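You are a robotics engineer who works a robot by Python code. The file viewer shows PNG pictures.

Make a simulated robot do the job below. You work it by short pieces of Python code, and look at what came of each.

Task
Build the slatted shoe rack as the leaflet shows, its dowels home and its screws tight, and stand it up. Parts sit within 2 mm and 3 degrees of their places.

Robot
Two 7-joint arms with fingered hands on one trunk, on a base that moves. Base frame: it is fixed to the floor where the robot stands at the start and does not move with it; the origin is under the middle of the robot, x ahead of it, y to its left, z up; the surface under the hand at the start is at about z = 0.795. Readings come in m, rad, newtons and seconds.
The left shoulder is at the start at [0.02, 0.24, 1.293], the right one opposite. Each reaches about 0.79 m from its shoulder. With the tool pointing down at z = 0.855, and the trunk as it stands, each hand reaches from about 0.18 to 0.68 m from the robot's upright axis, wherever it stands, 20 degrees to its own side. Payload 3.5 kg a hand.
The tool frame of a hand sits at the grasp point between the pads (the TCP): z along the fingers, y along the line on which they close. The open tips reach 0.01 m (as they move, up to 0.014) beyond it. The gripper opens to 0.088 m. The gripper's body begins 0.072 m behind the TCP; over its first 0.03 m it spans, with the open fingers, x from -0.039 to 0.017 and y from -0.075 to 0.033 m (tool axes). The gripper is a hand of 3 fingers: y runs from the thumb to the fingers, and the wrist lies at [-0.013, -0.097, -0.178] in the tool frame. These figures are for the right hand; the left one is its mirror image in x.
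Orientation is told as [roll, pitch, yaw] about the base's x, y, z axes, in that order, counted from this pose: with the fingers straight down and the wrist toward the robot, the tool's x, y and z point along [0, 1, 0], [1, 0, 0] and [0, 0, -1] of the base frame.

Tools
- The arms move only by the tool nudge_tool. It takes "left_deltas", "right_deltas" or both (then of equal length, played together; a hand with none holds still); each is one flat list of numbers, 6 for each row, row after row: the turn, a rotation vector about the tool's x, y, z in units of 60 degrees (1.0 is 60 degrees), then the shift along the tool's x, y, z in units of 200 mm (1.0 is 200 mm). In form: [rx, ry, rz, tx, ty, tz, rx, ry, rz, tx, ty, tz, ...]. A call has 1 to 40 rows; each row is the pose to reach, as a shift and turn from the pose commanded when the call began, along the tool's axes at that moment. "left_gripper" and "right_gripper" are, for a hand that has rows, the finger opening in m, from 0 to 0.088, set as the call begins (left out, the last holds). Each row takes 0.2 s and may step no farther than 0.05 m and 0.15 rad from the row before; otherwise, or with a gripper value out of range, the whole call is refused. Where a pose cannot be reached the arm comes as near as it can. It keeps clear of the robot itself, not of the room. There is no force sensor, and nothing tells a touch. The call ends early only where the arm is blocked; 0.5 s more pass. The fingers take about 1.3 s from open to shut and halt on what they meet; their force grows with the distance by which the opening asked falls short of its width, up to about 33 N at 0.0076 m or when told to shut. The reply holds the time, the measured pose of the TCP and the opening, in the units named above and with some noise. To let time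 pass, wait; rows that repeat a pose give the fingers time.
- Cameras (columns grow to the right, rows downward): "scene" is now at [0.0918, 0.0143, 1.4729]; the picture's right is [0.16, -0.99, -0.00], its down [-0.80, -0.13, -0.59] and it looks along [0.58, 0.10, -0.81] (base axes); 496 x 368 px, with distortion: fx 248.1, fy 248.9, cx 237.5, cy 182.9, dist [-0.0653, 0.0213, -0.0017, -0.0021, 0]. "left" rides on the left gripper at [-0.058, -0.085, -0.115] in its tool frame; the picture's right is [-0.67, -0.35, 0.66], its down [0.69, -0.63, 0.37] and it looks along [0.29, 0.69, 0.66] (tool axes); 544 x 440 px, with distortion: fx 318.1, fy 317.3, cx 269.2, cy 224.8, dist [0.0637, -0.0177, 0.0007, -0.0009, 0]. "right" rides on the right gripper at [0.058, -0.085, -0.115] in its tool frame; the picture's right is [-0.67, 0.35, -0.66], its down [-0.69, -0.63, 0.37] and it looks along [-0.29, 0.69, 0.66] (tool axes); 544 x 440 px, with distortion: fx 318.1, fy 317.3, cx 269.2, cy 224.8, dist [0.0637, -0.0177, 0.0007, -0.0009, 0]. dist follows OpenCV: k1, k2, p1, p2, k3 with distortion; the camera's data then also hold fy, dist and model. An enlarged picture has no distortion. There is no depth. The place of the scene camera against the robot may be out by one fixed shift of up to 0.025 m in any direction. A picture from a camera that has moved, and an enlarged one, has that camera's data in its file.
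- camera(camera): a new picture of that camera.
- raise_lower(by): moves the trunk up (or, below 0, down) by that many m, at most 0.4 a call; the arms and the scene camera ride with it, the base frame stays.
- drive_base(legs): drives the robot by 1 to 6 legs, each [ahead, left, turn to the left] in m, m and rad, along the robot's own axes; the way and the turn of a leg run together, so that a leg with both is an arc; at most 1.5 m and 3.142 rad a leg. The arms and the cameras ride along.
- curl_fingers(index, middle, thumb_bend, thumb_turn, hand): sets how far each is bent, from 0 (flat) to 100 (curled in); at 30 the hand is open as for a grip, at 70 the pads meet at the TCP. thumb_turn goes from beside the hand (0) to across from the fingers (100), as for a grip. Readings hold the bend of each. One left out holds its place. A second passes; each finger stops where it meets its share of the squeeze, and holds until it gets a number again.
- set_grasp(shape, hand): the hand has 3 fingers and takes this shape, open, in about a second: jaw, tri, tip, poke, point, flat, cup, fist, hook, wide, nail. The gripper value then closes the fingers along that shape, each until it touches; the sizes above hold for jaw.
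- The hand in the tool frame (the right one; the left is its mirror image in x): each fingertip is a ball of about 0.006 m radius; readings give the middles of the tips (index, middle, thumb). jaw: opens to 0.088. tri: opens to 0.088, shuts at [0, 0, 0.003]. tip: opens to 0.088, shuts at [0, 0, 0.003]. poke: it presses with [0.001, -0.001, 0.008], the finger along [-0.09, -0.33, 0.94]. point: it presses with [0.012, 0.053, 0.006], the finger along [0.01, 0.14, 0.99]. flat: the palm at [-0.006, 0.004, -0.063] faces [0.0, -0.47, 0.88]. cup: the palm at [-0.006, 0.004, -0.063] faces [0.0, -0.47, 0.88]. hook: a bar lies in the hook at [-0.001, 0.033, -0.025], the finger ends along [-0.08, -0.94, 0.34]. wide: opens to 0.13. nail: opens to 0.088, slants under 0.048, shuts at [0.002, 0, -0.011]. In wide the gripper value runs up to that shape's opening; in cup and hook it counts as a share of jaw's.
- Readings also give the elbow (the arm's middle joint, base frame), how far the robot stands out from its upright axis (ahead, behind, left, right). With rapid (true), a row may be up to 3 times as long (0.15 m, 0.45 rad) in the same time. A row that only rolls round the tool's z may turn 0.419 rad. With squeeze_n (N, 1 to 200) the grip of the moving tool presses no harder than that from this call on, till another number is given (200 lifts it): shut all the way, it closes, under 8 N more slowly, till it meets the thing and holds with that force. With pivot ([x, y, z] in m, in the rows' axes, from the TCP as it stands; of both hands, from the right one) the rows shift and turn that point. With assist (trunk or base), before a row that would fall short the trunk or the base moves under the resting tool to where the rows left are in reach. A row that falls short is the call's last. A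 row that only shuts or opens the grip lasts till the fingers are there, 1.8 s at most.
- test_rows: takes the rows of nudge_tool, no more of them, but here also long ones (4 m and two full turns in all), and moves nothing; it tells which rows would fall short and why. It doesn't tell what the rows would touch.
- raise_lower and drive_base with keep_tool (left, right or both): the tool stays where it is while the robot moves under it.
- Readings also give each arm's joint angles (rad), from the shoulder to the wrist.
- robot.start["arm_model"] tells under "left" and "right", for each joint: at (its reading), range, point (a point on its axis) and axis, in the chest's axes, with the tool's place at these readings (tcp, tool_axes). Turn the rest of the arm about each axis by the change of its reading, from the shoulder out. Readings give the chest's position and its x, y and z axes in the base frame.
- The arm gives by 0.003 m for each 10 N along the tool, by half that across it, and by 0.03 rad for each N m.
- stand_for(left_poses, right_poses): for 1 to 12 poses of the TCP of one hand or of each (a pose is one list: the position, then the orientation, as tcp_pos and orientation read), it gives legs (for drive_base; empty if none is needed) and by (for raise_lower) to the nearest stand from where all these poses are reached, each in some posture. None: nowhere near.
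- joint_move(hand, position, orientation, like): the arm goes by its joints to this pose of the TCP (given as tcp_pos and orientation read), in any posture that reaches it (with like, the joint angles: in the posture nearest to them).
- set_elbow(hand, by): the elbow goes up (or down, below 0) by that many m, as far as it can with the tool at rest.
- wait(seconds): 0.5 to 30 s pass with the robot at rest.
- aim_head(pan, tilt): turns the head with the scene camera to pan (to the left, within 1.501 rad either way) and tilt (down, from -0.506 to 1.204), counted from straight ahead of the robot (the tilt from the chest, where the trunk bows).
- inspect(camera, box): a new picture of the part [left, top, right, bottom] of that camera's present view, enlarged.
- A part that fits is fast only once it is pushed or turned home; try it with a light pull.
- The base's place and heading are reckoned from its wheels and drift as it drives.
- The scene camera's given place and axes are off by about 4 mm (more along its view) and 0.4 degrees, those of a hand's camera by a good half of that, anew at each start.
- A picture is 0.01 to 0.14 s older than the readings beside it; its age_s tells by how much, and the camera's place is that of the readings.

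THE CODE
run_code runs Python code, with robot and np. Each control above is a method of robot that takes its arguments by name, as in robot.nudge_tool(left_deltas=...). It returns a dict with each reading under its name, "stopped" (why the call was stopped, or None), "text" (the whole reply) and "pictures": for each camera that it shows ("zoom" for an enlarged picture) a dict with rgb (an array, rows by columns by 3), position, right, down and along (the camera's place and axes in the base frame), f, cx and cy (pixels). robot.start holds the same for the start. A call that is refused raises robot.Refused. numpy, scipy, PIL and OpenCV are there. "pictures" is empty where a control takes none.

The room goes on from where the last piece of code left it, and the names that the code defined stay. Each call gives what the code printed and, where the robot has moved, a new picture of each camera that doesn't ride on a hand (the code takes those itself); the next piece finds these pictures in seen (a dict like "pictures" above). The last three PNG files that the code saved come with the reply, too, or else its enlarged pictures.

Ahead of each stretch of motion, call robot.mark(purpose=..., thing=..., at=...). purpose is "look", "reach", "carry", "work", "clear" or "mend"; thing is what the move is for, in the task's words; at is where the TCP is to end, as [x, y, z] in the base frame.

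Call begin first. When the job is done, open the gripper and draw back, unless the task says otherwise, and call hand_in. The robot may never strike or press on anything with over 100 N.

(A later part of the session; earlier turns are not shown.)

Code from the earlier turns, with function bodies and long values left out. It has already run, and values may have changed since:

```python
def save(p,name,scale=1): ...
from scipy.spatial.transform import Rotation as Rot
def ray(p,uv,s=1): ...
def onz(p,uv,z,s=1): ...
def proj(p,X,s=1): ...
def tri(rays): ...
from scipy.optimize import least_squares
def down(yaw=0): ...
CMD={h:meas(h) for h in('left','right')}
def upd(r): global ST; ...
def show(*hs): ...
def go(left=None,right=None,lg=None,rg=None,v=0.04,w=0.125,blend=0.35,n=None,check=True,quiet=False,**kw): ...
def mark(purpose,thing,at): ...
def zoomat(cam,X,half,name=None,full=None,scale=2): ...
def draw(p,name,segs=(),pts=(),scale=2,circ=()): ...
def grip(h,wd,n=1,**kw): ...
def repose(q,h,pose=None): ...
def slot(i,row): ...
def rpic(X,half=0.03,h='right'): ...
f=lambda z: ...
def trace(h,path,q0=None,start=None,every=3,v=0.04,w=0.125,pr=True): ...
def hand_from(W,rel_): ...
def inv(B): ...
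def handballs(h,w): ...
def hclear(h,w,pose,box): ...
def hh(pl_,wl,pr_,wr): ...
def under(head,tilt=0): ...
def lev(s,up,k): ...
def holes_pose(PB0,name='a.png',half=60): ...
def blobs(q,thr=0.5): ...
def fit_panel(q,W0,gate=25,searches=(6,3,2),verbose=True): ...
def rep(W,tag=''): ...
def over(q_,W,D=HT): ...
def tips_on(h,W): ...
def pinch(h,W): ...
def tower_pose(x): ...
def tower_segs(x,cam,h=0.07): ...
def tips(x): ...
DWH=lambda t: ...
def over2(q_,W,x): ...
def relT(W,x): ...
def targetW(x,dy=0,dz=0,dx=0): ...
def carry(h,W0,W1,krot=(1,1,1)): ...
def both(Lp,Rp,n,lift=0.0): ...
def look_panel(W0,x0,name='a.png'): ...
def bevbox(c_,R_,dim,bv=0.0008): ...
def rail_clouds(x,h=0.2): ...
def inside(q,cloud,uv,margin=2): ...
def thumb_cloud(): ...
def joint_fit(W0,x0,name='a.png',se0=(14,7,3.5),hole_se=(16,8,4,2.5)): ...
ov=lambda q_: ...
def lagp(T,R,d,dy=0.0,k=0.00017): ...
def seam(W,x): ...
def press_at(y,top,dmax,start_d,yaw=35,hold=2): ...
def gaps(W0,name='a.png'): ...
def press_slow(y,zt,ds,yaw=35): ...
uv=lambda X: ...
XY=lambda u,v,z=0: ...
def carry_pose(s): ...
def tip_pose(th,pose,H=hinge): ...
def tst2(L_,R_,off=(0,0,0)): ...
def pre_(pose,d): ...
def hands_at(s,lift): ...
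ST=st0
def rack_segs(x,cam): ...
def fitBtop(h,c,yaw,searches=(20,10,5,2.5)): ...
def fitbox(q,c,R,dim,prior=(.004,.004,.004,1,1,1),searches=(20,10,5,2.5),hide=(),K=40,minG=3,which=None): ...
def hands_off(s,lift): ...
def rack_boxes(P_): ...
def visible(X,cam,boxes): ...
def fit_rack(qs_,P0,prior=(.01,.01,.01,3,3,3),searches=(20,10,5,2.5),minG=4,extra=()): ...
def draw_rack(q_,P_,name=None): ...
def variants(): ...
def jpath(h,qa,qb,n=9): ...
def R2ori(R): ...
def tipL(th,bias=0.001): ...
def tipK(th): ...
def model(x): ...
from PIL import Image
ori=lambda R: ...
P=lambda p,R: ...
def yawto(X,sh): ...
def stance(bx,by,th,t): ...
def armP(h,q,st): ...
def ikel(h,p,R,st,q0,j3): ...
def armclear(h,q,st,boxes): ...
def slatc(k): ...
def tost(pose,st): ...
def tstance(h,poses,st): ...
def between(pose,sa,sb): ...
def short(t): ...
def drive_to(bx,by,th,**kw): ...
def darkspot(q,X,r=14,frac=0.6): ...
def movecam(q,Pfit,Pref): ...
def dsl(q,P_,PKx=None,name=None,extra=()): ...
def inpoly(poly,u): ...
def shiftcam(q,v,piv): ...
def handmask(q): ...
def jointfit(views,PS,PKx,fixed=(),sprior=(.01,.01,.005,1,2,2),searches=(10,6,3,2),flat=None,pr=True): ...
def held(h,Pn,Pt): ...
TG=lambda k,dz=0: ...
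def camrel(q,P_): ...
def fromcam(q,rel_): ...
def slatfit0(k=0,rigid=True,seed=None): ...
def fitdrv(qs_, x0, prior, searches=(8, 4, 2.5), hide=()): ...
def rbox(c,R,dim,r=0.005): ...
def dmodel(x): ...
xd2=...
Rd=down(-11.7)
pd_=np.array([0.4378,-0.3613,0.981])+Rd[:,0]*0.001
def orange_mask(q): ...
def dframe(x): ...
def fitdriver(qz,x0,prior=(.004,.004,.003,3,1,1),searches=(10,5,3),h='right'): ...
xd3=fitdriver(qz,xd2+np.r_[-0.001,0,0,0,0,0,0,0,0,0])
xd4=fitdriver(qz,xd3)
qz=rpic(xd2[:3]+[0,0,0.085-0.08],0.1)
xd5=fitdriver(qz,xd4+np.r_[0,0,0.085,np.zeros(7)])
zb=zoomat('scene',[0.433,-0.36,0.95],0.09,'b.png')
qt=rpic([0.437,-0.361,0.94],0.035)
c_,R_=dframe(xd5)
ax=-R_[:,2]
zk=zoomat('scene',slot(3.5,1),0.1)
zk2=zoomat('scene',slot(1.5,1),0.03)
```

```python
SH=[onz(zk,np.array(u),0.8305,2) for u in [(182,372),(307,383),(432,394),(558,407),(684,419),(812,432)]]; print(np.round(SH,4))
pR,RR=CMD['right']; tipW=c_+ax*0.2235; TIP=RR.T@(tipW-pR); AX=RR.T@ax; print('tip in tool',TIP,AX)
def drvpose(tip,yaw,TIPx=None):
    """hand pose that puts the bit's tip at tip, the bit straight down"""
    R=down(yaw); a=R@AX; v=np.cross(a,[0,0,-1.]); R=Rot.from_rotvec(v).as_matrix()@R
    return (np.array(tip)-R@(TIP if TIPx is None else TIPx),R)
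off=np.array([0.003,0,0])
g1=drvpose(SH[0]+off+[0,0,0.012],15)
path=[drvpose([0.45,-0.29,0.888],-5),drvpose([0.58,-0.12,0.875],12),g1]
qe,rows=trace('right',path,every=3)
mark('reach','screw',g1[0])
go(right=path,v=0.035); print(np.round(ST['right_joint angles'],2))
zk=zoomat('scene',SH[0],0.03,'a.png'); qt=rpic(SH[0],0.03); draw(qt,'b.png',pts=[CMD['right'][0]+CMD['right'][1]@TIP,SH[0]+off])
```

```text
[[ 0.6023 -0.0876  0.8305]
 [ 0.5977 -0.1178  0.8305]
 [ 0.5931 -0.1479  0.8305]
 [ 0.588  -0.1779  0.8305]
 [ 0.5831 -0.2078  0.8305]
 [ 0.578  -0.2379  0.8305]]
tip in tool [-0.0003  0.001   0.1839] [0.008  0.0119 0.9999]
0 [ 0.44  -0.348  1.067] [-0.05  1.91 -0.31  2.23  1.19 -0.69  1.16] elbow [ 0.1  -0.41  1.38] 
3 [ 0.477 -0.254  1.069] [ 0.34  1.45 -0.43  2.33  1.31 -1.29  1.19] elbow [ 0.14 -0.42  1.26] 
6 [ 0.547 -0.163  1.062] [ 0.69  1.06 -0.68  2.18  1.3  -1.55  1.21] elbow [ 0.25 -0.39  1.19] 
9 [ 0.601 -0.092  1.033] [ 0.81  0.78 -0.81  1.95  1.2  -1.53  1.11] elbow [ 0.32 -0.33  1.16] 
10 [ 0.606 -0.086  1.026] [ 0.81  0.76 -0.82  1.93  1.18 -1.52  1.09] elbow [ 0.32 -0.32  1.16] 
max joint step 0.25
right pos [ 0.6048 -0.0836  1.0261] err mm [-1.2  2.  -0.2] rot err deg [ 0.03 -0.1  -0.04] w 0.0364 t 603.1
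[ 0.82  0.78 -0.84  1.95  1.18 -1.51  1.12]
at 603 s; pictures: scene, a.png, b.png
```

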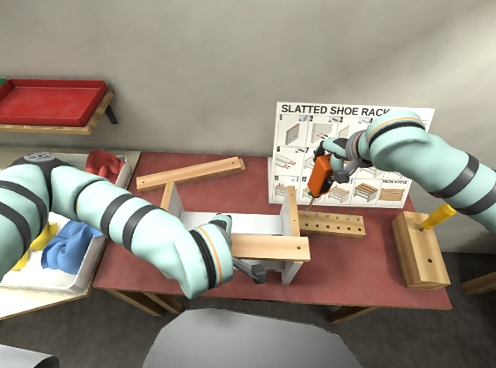

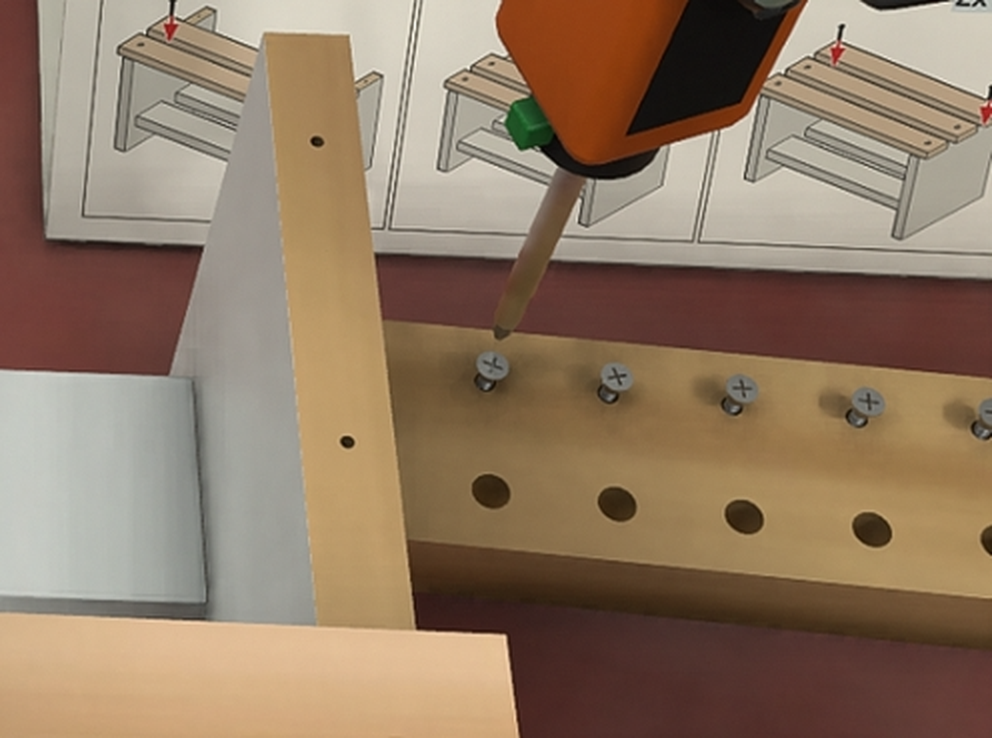

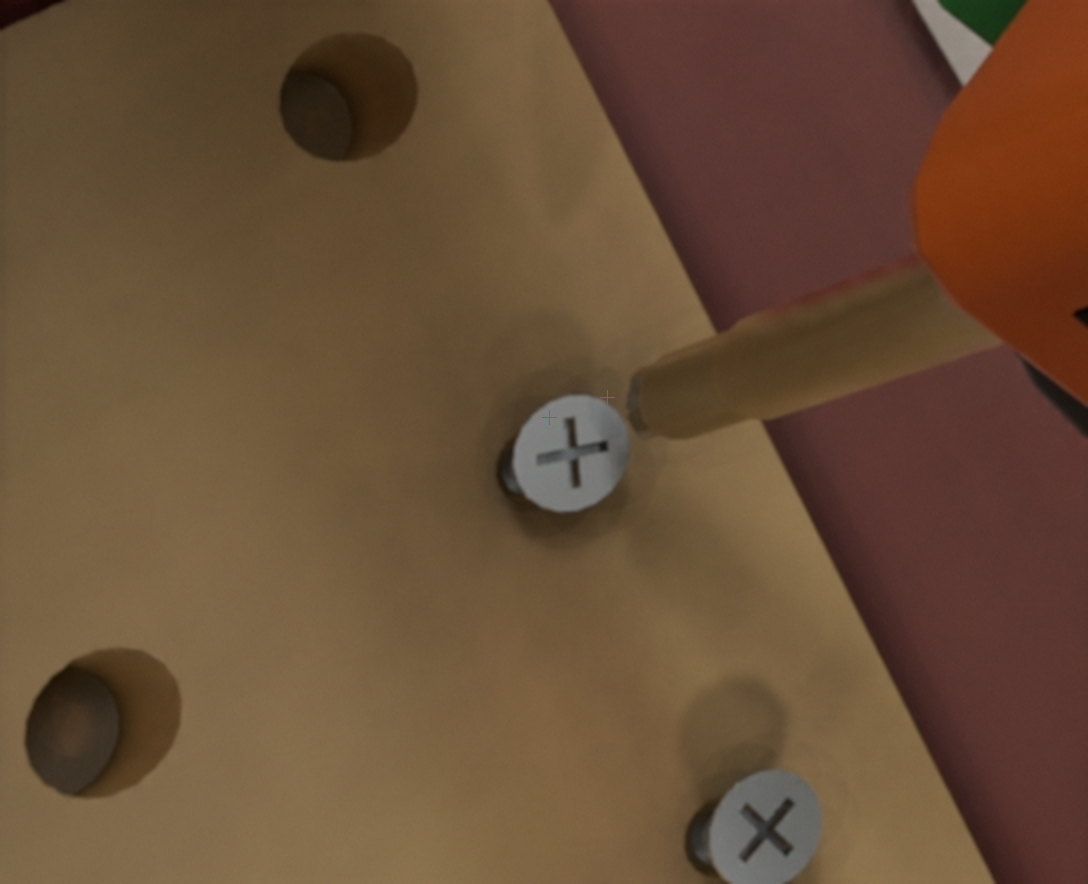

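```python
def reltri(obs,X0,dz,sz=0.0015,s=2):
    """obs: (q, uv of target, uv of tip, sigma px); returns tip - target"""
    def f(d):
        R_=[]
        for q,ut,up,sg in obs:
            o,dr=ray(q,np.array(ut,float),s); X=o+dr*((X0-o)@dr); R_.append((proj(q,X+d,s)[0]-np.array(up))/sg)
        return np.r_[np.concatenate(R_),(d[2]-dz)/sz]
    r=least_squares(f,[0,0,dz],x_scale=0.001); print('delta mm',np.round(r.x*1000,2),'res',np.round(r.fun,1)); return r.x
def crop(q,X,hw,k,name=None,pts=()):
    u,v=proj(q,X)[0]; x0,y0=int(round(u-hw)),int(round(v-hw)); im=Image.fromarray(q['rgb']).crop((x0,y0,x0+2*hw,y0+2*hw)).resize((2*hw*k,2*hw*k),Image.BICUBIC)
    q2=dict(q); q2.pop('_g',None); q2['rgb']=np.array(im); q2['f']=q['f']*k; q2['cx']=(q['cx']-x0+0.5)*k-0.5; q2['cy']=(q['cy']-y0+0.5)*k-0.5
    if 'fy' in q: q2['fy']=q['fy']*k
    if name: draw(q2,name,pts=pts,scale=1)
    return q2
dl=reltri([(zk,(492,365),(499,338),1.0),(qt,(571,453),(628,410),4)],SH[0],0.012)
ck=crop(zk,SH[0]+[0,0,0.01],40,10,'a.png')
qz=rpic(CMD['right'][0]-[0,0,0.04],0.1); x_=xd5.copy(); M=CMD['right'][1]@RR.T; x_[:3]=CMD['right'][0]+M@(xd5[:3]-pR); e_=Rot.from_matrix(M@dframe(xd5)[1]).as_euler('ZYX',degrees=True); x_[3:6]=e_
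xd6=fitdriver(qz,x_); print(np.round(x_[:6],4),np.round(xd6[:6],4)); draw(ck,'b.png',scale=1)
```

```text
delta mm [ 0.49  1.25 12.85] res [-0.8 -0.2  0.3  0.8  0.6]
  inliers [[(82, 92), (51, 52)]]
[ 0.6053 -0.0876  1.066  14.075  -0.      0.    ] [ 0.6043 -0.0876  1.0656 13.6295 -0.6391 -0.7806]
at 603 s; pictures: a.png, b.png
```

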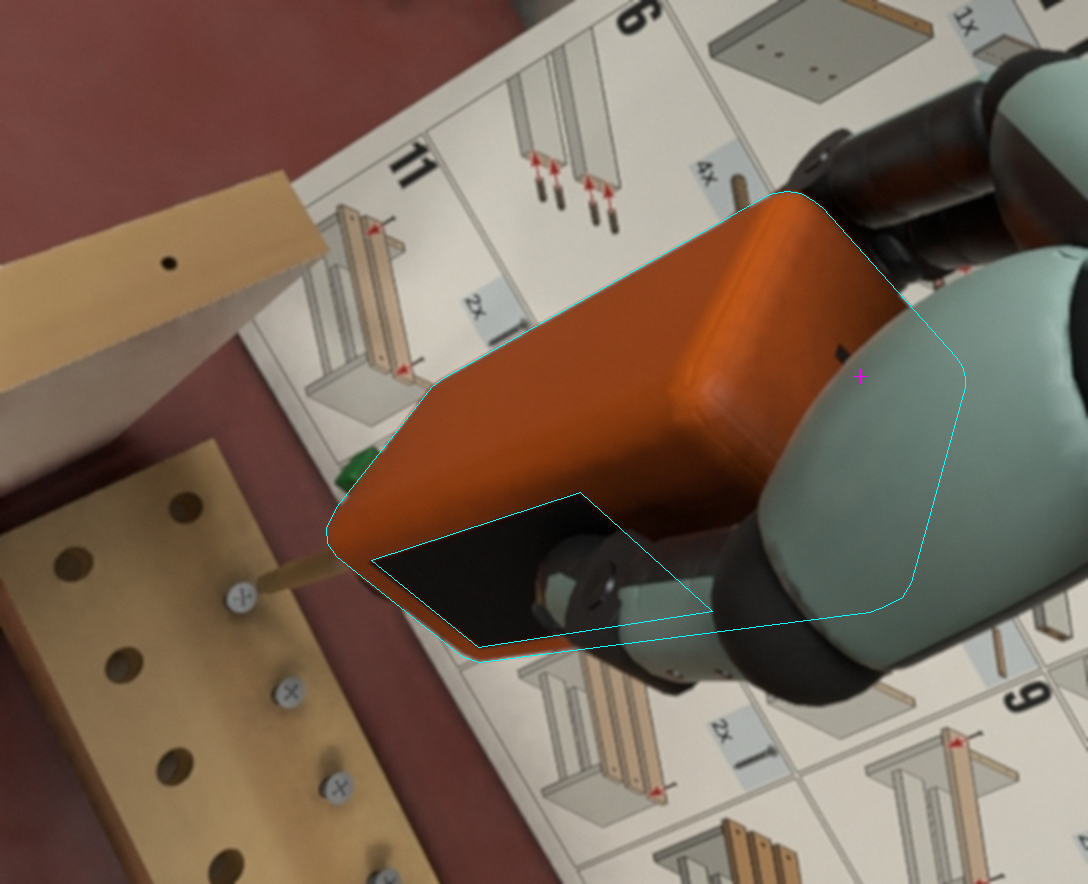

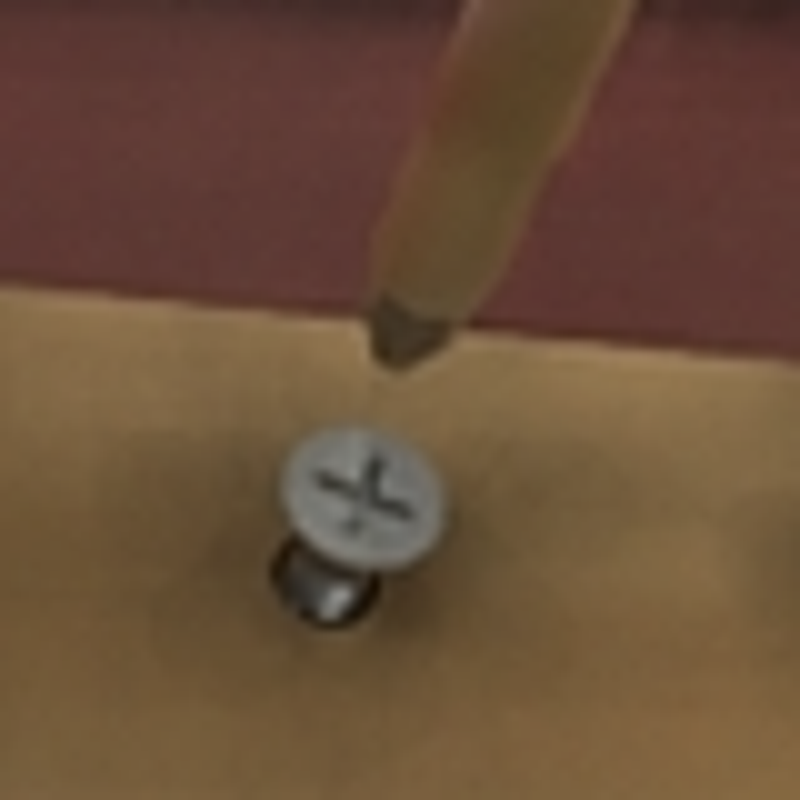

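```python
def nud(h,d,n=2,**kw): return go(**{h:[(CMD[h][0]+np.array(d),CMD[h][1])]},n=n,**kw)
nud('right',-dl+[0,0,0.002],n=3)
def look2(X,hs=30,hr=100,nm='a.png'):
    zk=crop(zoomat('scene',X,0.03),X,hs,int(round(450/hs/1))); qt=rpic(X,0.02); qt=crop(qt,X,hr,int(round(450/hr)))
    a,b=Image.fromarray(zk['rgb']),Image.fromarray(qt['rgb']); M=Image.new('RGB',(a.width+b.width,max(a.height,b.height))); M.paste(a,(0,0)); M.paste(b,(a.width,0)); M.save(nm); print('split',a.width); return zk,qt
zk,qt=look2(SH[0]+off*0.5)
```

```text
right pos [ 0.6052 -0.0861  1.0157] err mm [-0.4  0.7  0.2] rot err deg [ 0.03 -0.1  -0.04] w 0.0368 t 604.2
split 900
at 604 s; pictures: scene, a.png
```

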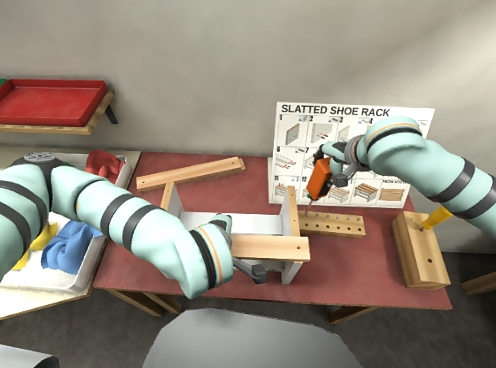

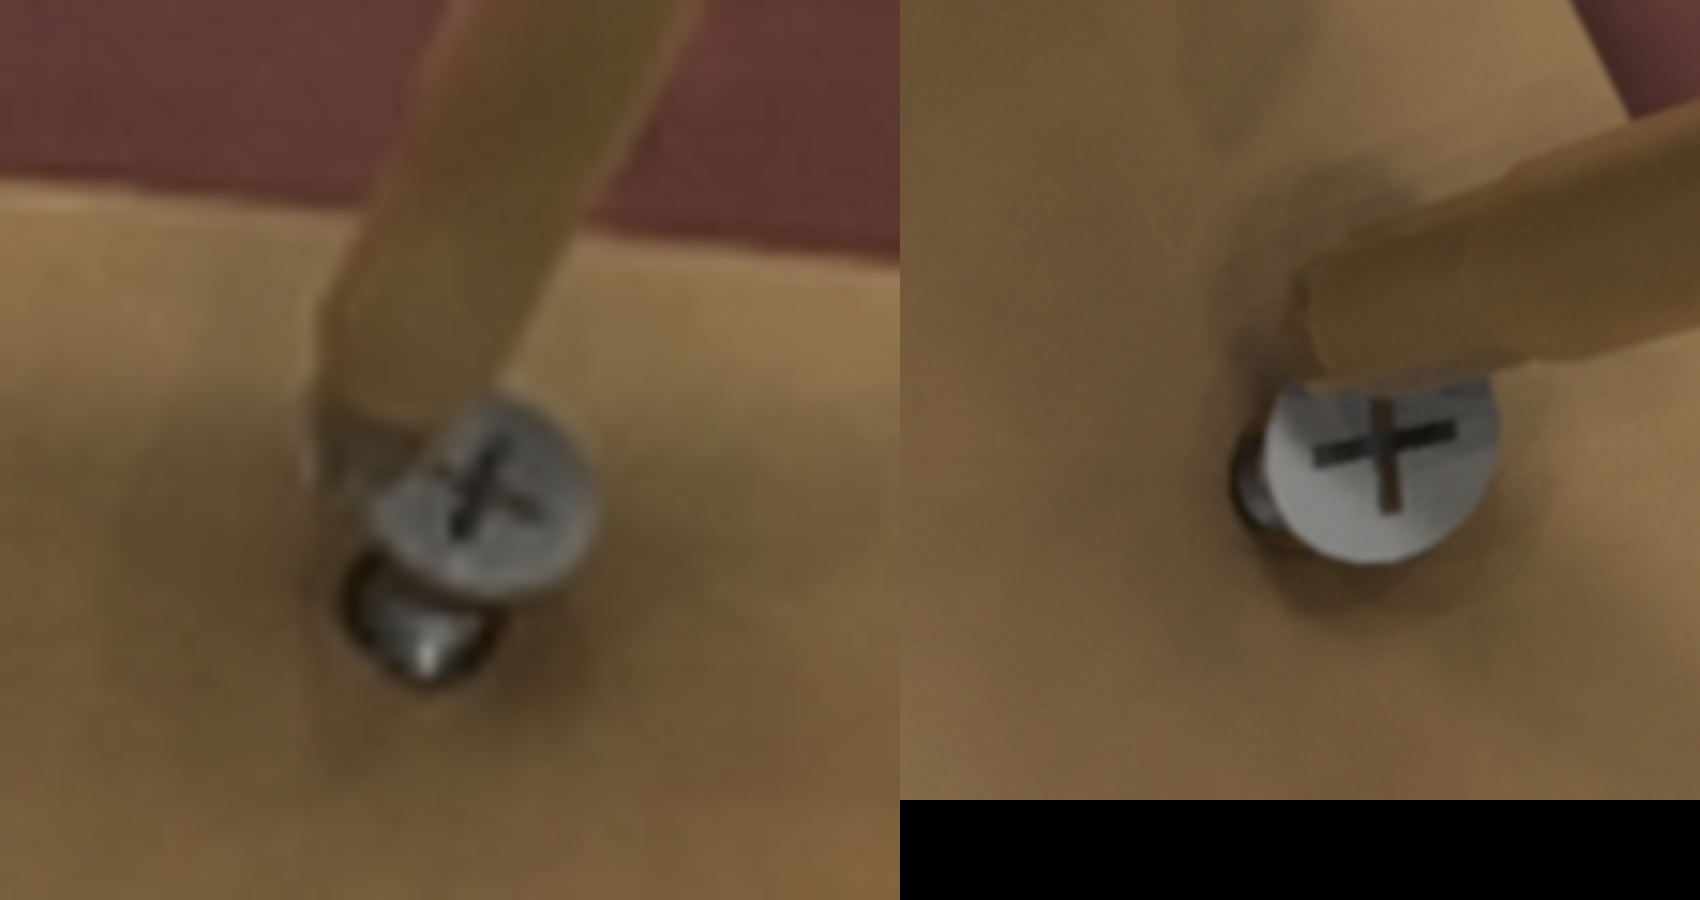

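```python
qz_old=qz
qz=rpic(CMD['right'][0]-[0,0,0.04],0.1); x_=xd6.copy(); x_[:3]+=-dl+[0,0,0.002]
xd7=fitdriver(qz,x_); print(np.round(x_[:6],4),np.round(xd7[:6],4))
a=np.abs(qz['rgb'].astype(float)-qz_old['rgb']).clip(0,80)*3; Image.fromarray(a.astype(np.uint8)).resize((1088,884)).save('b.png'); print(qz['f'],qz_old['f'],qz['cx'],qz_old['cx'],qz['cy'],qz_old['cy'])
print(ST['right_fingertips'],ST['right_bend'])
r=upd(robot.wait(seconds=0.5)); zk,qt=look2(SH[0]+off*0.5,nm='c.png'); show('right')
```

```text
inliers [[(98, 103), (48, 49)]]
[ 0.6038 -0.0888  1.0547 13.6295 -0.6391 -0.7806] [ 0.6048 -0.0901  1.0541 14.1243 -0.3399  1.0206]
495.4 490.2 355.4 356.1 114.5 118.0
[[0.0054, 0.0244, 0.0035], [-0.0085, 0.0246, 0.0034], [-0.0001, -0.0253, 0.002]] [53.0, 53.0, 55.0, 100.0]
split 900
right pos [ 0.6053 -0.0861  1.0158] err mm [-0.3  0.7  0.3] rot err deg [ 0.03 -0.1  -0.04] w 0.0364 t 604.7
at 605 s; pictures: scene, a.png, b.png, c.png
```

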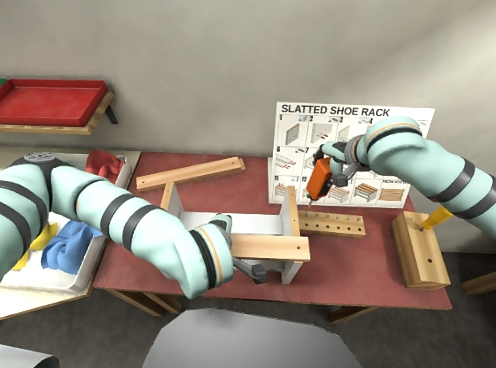

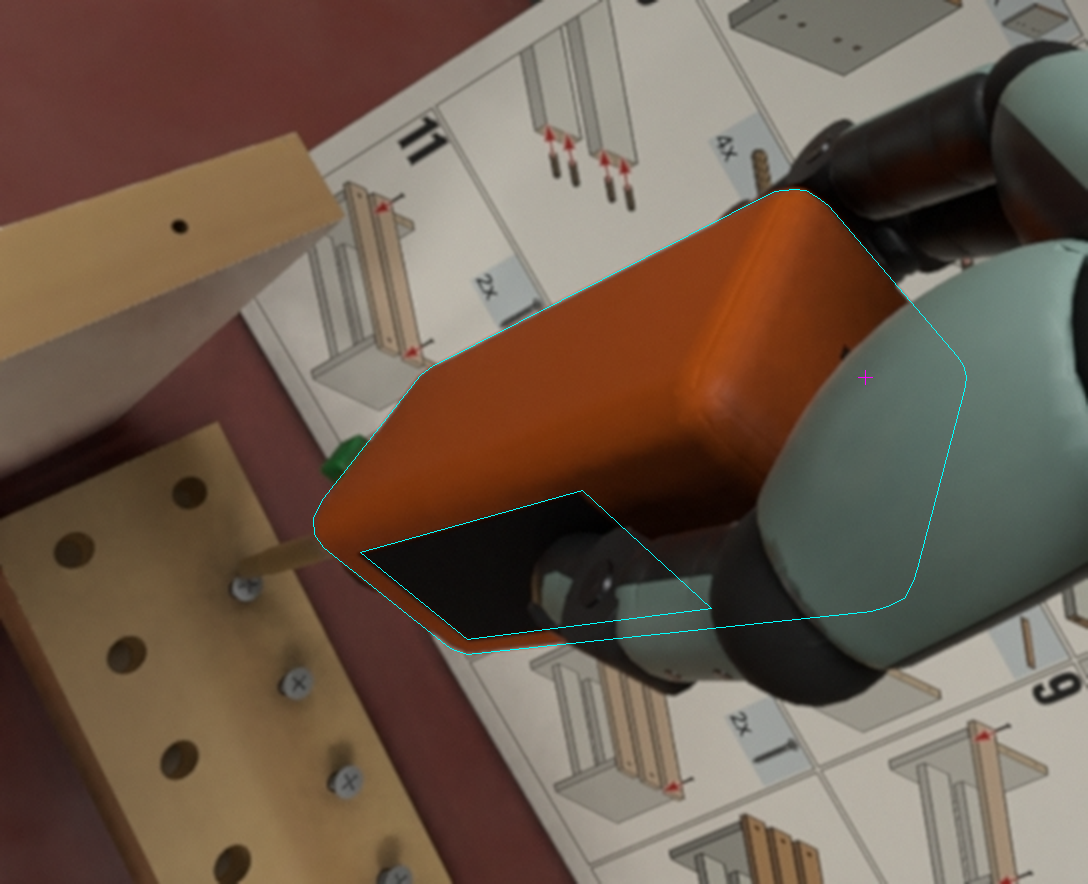

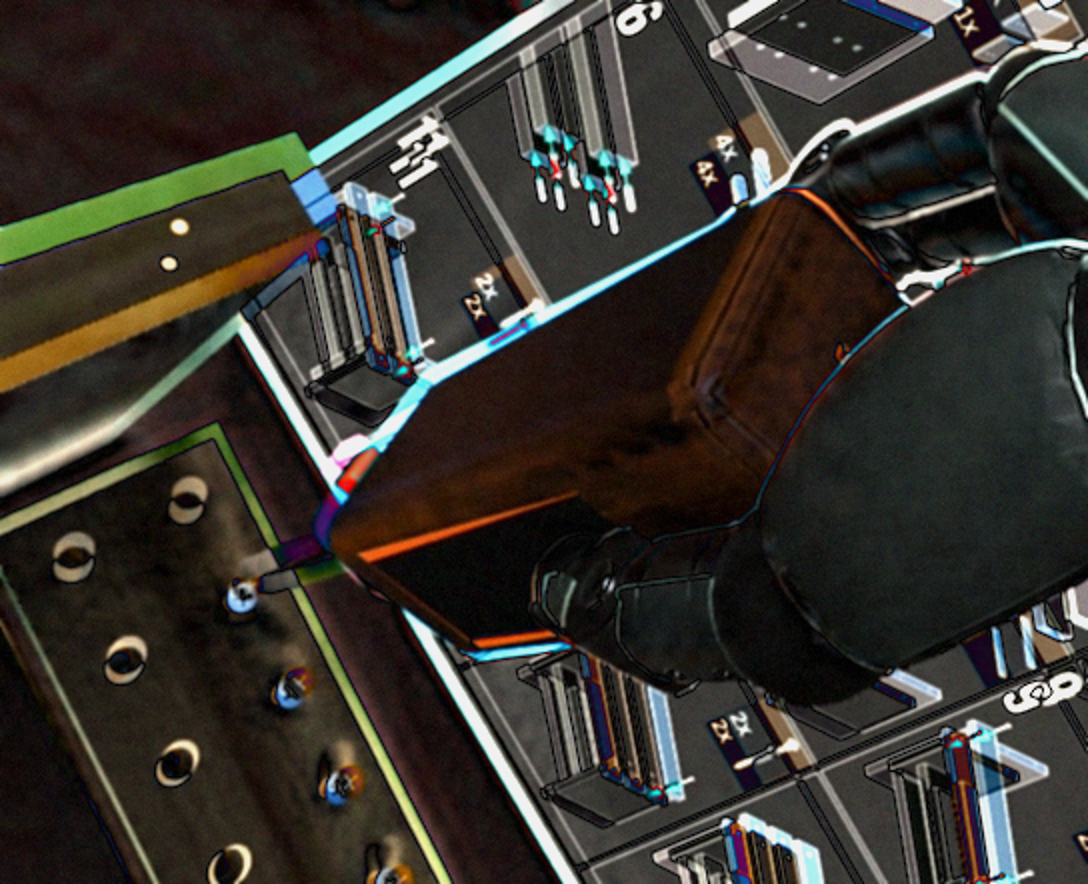

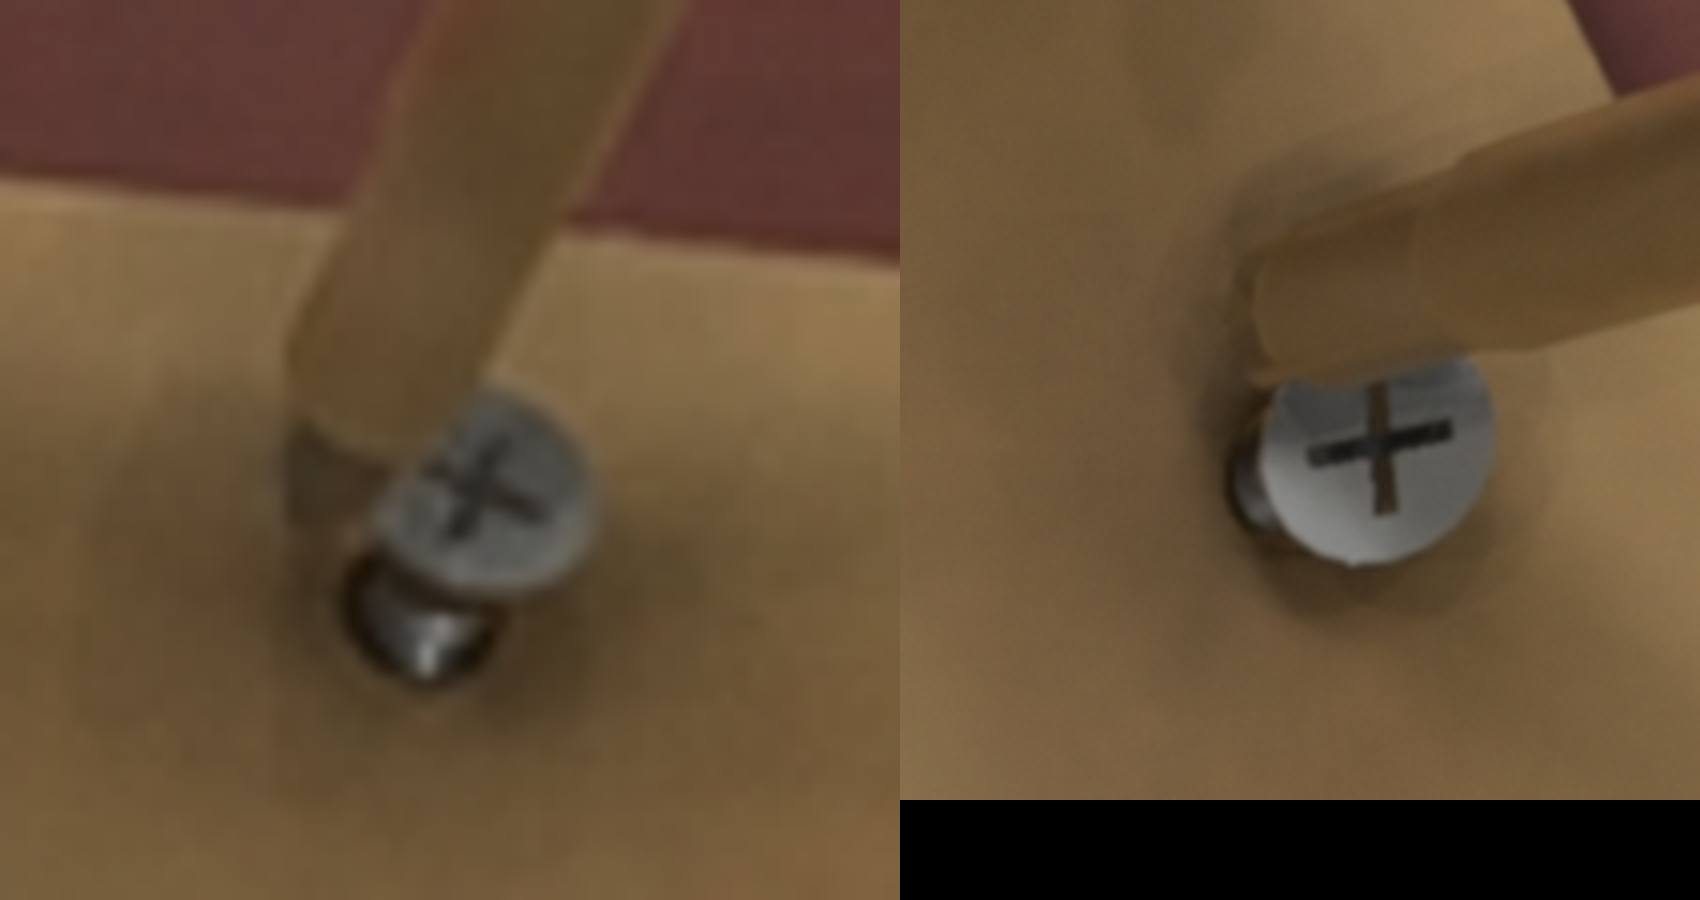

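```python
def inhand(seed=None,name='a.png',pr=True):
    global DH
    p,R=CMD['right']; q=robot.inspect(camera='right',box=[70,180,390,439])['pictures']['zoom']; q['cam']='right'; q=repose(q,'right')
    s=seed or DH; x_=np.r_[p+R@s[0],Rot.from_matrix(R@s[1]).as_euler('ZYX',degrees=True)]
    x=fitdriver(q,x_,prior=(.002,.002,.002,2,1.5,1.5),searches=(6,3,2)); c_,R_=dframe(x); DH=(R.T@(c_-p),R.T@R_)
    if pr: print('top',np.round(DH[0]*1000,1),'axis deg',np.round(np.degrees(-DH[1][:2,2]),2),'yaw',round(np.degrees(np.arctan2(DH[1][0,0],DH[1][1,0])),2),'tip',np.round((DH[0]-DH[1][:,2]*0.2235)*1000,1))
    return q
p,R=CMD['right']; c7,R7=dframe(xd7); DH=(R.T@(c7-p),R.T@R7)
q0=inhand()
mark('mend','cordless screwdriver',CMD['right'][0]+[0,0,0.01])
nud('right',[0,0,0.01],n=2); q1=inhand()
r=upd(robot.wait(seconds=1.0)); q2=inhand(); print(ST['right_fingertips'],ST['right_bend'])
Image.fromarray((np.abs(q1['rgb'].astype(float)-q2['rgb']).clip(0,80)*3).astype(np.uint8)).resize((1088,884)).save('b.png')
zoomat('scene',CMD['right'][0],0.06,'c.png')
```

```text
inliers [[(116, 116), (62, 62)]]
top [ -3.1  -2.6 -39.1] axis deg [1.78 1.17] yaw -0.64 tip [  3.9   2.  184.2]
right pos [ 0.6046 -0.0857  1.0264] err mm [-1.   1.1  0.9] rot err deg [-0.08 -0.13 -0.04] w 0.0368 t 605.6
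  inliers [[(109, 111), (55, 55)]]
top [ -2.4  -1.9 -38.6] axis deg [0.99 1.05] yaw -0.8 tip [  1.4   2.2 184.8]
  inliers [[(109, 109), (59, 59)]]
top [ -2.6  -2.6 -38.8] axis deg [1.38 1.41] yaw -1.35 tip [  2.8   2.9 184.5]
[[0.006, 0.0244, 0.0025], [-0.01, 0.0252, 0.003], [0.0004, -0.0245, 0.003]] [53.0, 53.0, 55.0, 100.0]
at 607 s; pictures: scene, a.png, b.png, c.png
```

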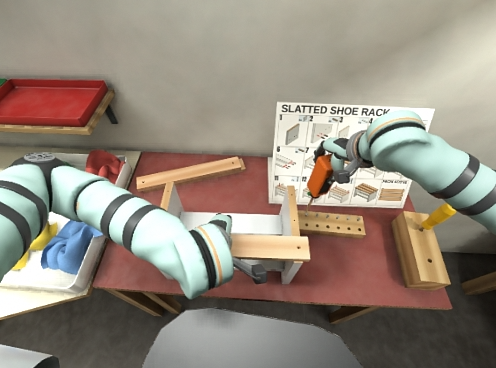

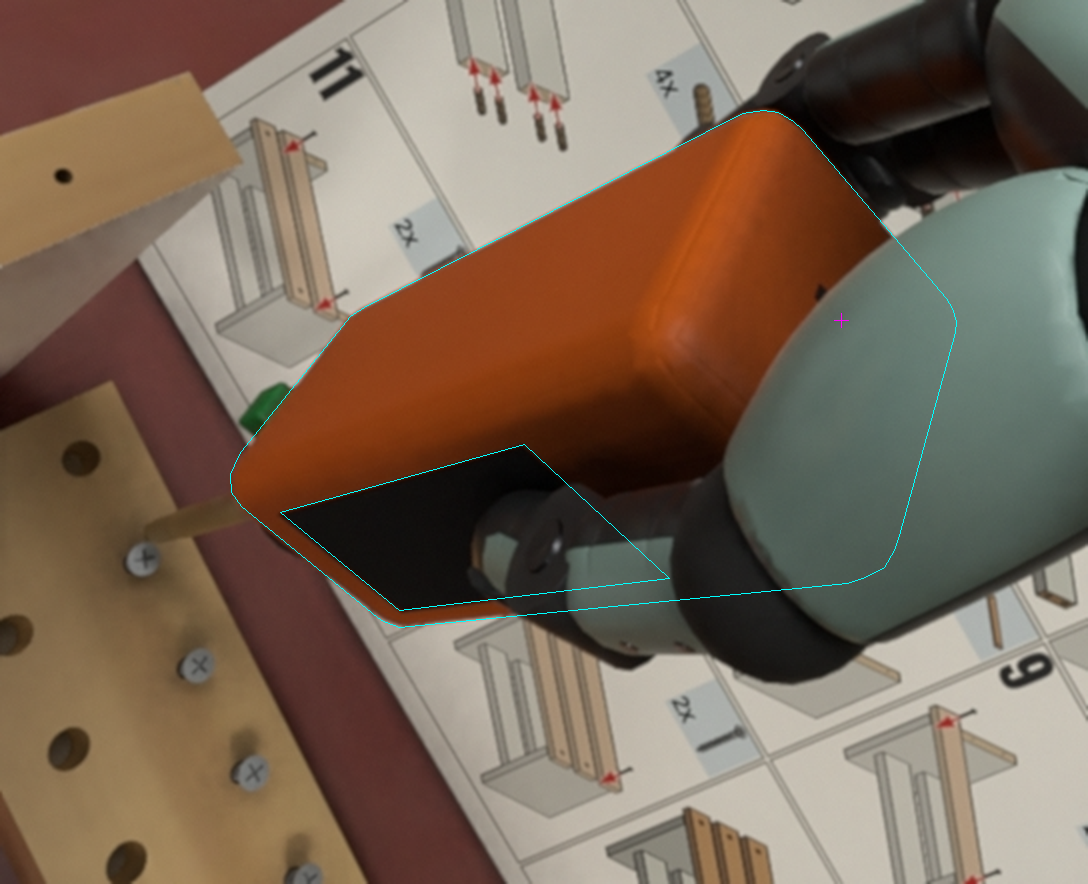

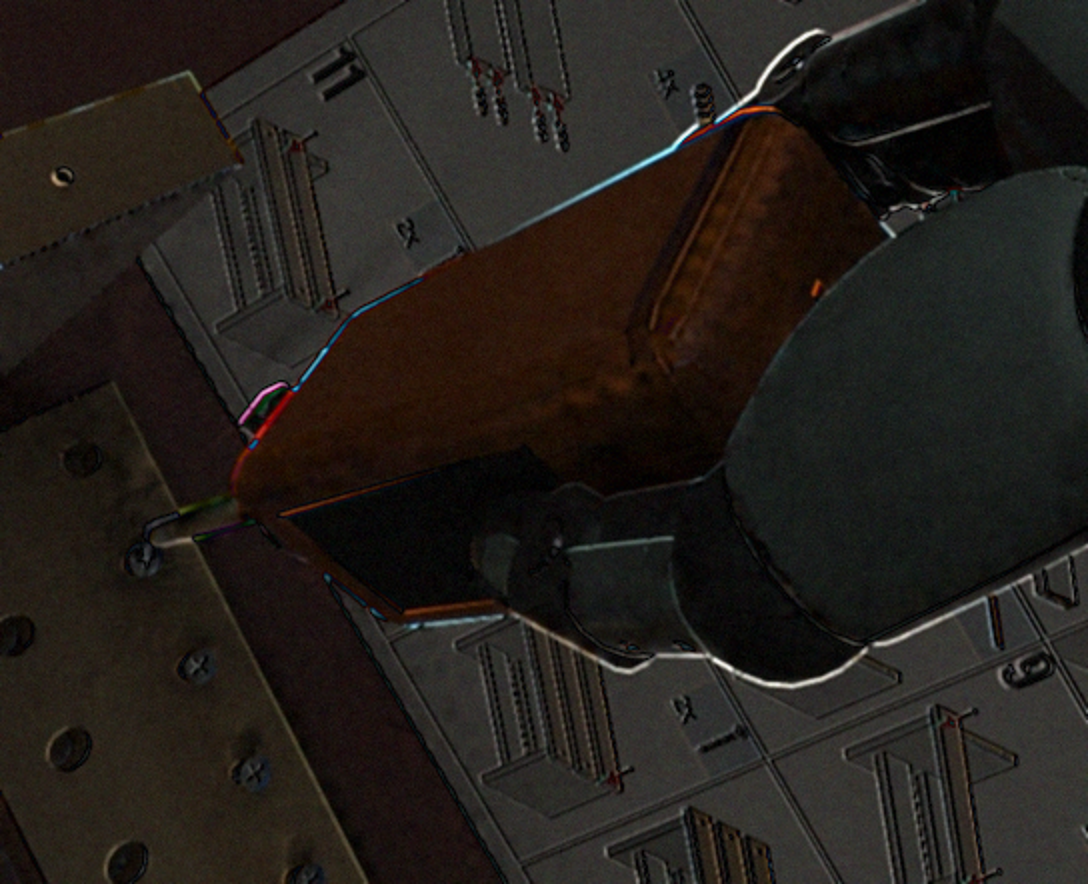

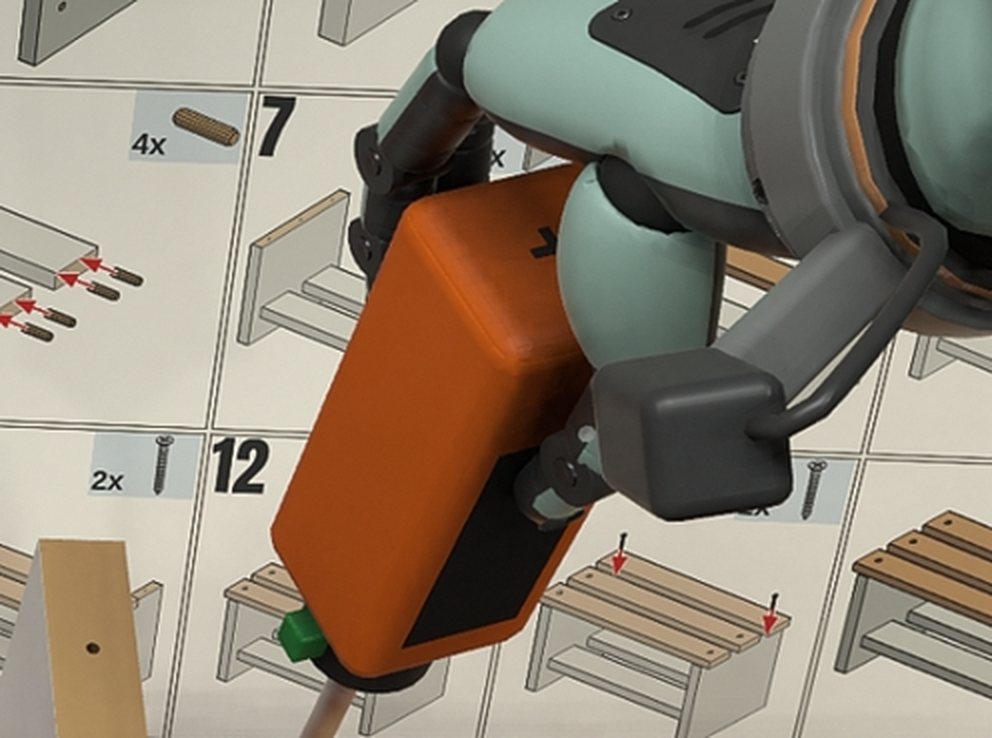

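```python
import io,contextlib
def quiet(f,*a,**k):
    with contextlib.redirect_stdout(io.StringIO()): return f(*a,**k)
def hrep(): print(ST['clock'],'top',np.round(DH[0]*1000,1),'axis deg',np.round(np.degrees(-DH[1][:2,2]),2),'yaw',round(np.degrees(np.arctan2(DH[1][0,0],DH[1][1,0])),2),'tip',np.round((DH[0]-DH[1][:,2]*0.2235)*1000,1))
Qs=[q2]
for i in range(4):
    r=upd(robot.wait(seconds=0.5)); Qs.append(quiet(inhand)); hrep()
ims=[Image.fromarray((np.abs(a['rgb'].astype(float)/a['rgb'].mean()-b['rgb']/b['rgb'].mean())*300).clip(0,255).astype(np.uint8)) for a,b in zip(Qs,Qs[1:])]
M=Image.new('RGB',(1088,884))
for i,im in enumerate(ims): M.paste(im,((i%2)*544,(i//2)*442))
M.save('b.png')
```

```text
607.1 top [ -2.   -2.4 -38.7] axis deg [0.07 0.93] yaw -1.02 tip [ -1.7   1.2 184.8]
607.6 top [ -3.   -2.  -38.4] axis deg [1.56 1.18] yaw -0.79 tip [  3.1   2.6 185. ]
608.1 top [ -2.8  -1.9 -38.6] axis deg [0.95 1.25] yaw -1.38 tip [  0.9   3.  184.8]
608.7 top [ -2.7  -2.1 -38.5] axis deg [0.9  1.45] yaw -1.37 tip [  0.8   3.5 184.9]
at 609 s; pictures: scene, a.png, b.png
```

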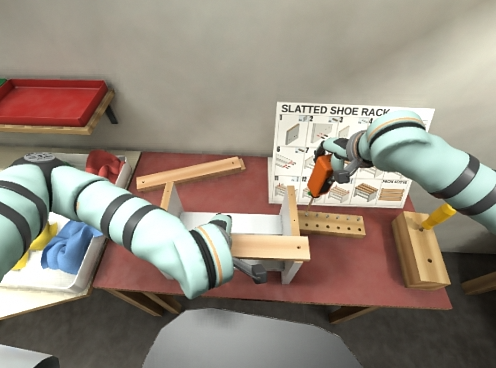

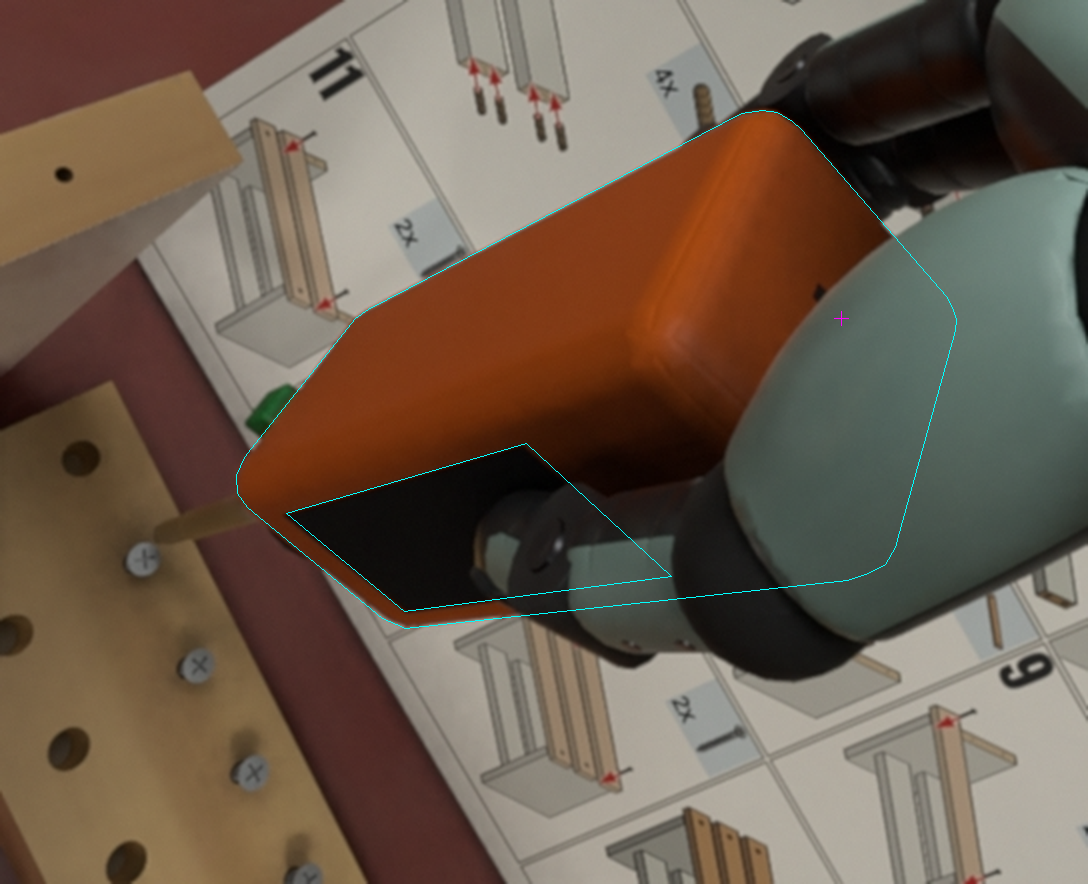

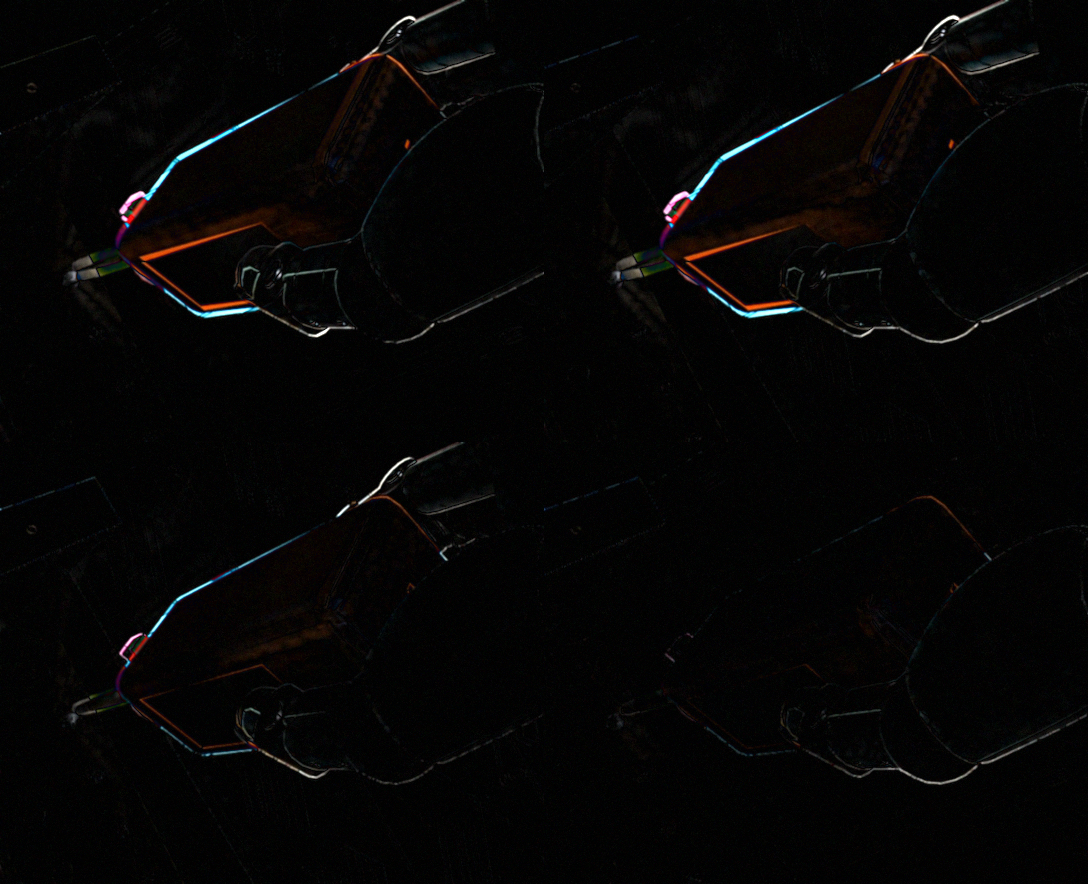

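```python
quiet(grip,'right',0.0372,n=2); quiet(inhand); hrep(); print(ST['right_grip_width'])
for i in range(3):
    r=upd(robot.wait(seconds=0.5)); quiet(inhand); hrep(); print(ST['right_grip_width'])
```

```text
609.6 top [ -5.1  -1.7 -30.3] axis deg [2.35 1.37] yaw -1.46 tip [  4.    3.6 193. ]
0.0396
610.1 top [ -4.8  -2.  -25.6] axis deg [2.48 1.58] yaw -1.79 tip [  4.9   4.1 197.7]
0.0376
610.6 top [ -4.8  -2.2 -25.3] axis deg [2.46 1.59] yaw -1.63 tip [  4.8   4.  197.9]
0.0373
611.1 top [ -4.8  -2.  -25.5] axis deg [2.52 1.6 ] yaw -1.54 tip [  5.1   4.2 197.7]
0.0391
at 611 s; pictures: scene, a.png
```

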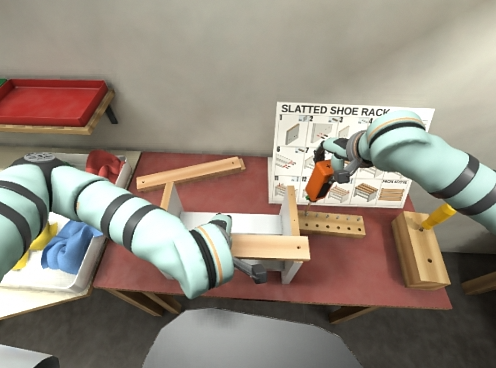

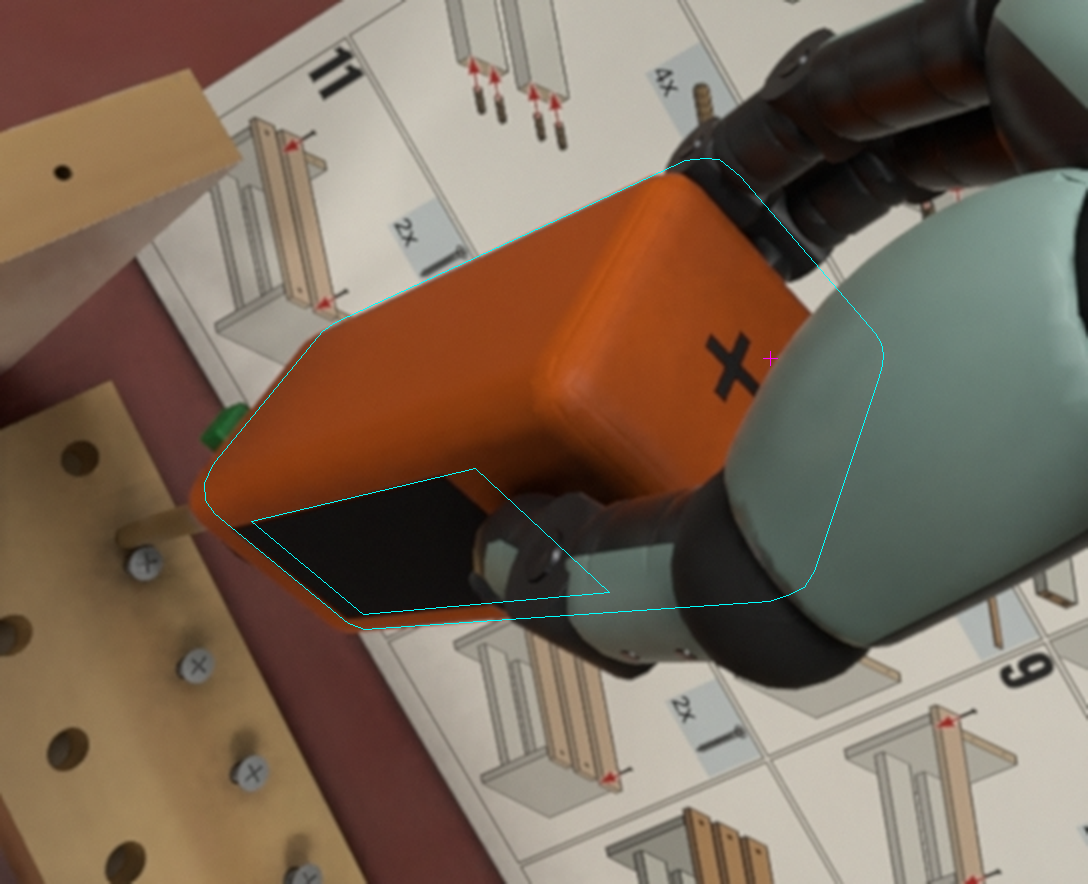

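```python
DH=(DH[0]+np.array([0,0,0.007]),DH[1])
for i in range(2): quiet(inhand); hrep()
zoomat('scene',SH[0]+[0,0,0.09],0.13,'b.png'); zk,qt=look2(SH[0]+off*0.5,nm='c.png'); print(ST['right_fingertips'],ST['right_bend'])
```

```text
611.1 top [ -4.2  -1.9 -19.1] axis deg [2.26 1.46] yaw -1.71 tip [  4.6   3.8 204.2]
611.1 top [ -4.2  -2.  -19.1] axis deg [2.23 1.47] yaw -1.73 tip [  4.5   3.8 204.1]
split 900
[[0.0051, 0.026, 0.0027], [-0.011, 0.0263, 0.0023], [-0.0004, -0.0267, 0.0022]] [52.0, 52.0, 52.0, 100.0]
at 611 s; pictures: a.png, b.png, c.png
```

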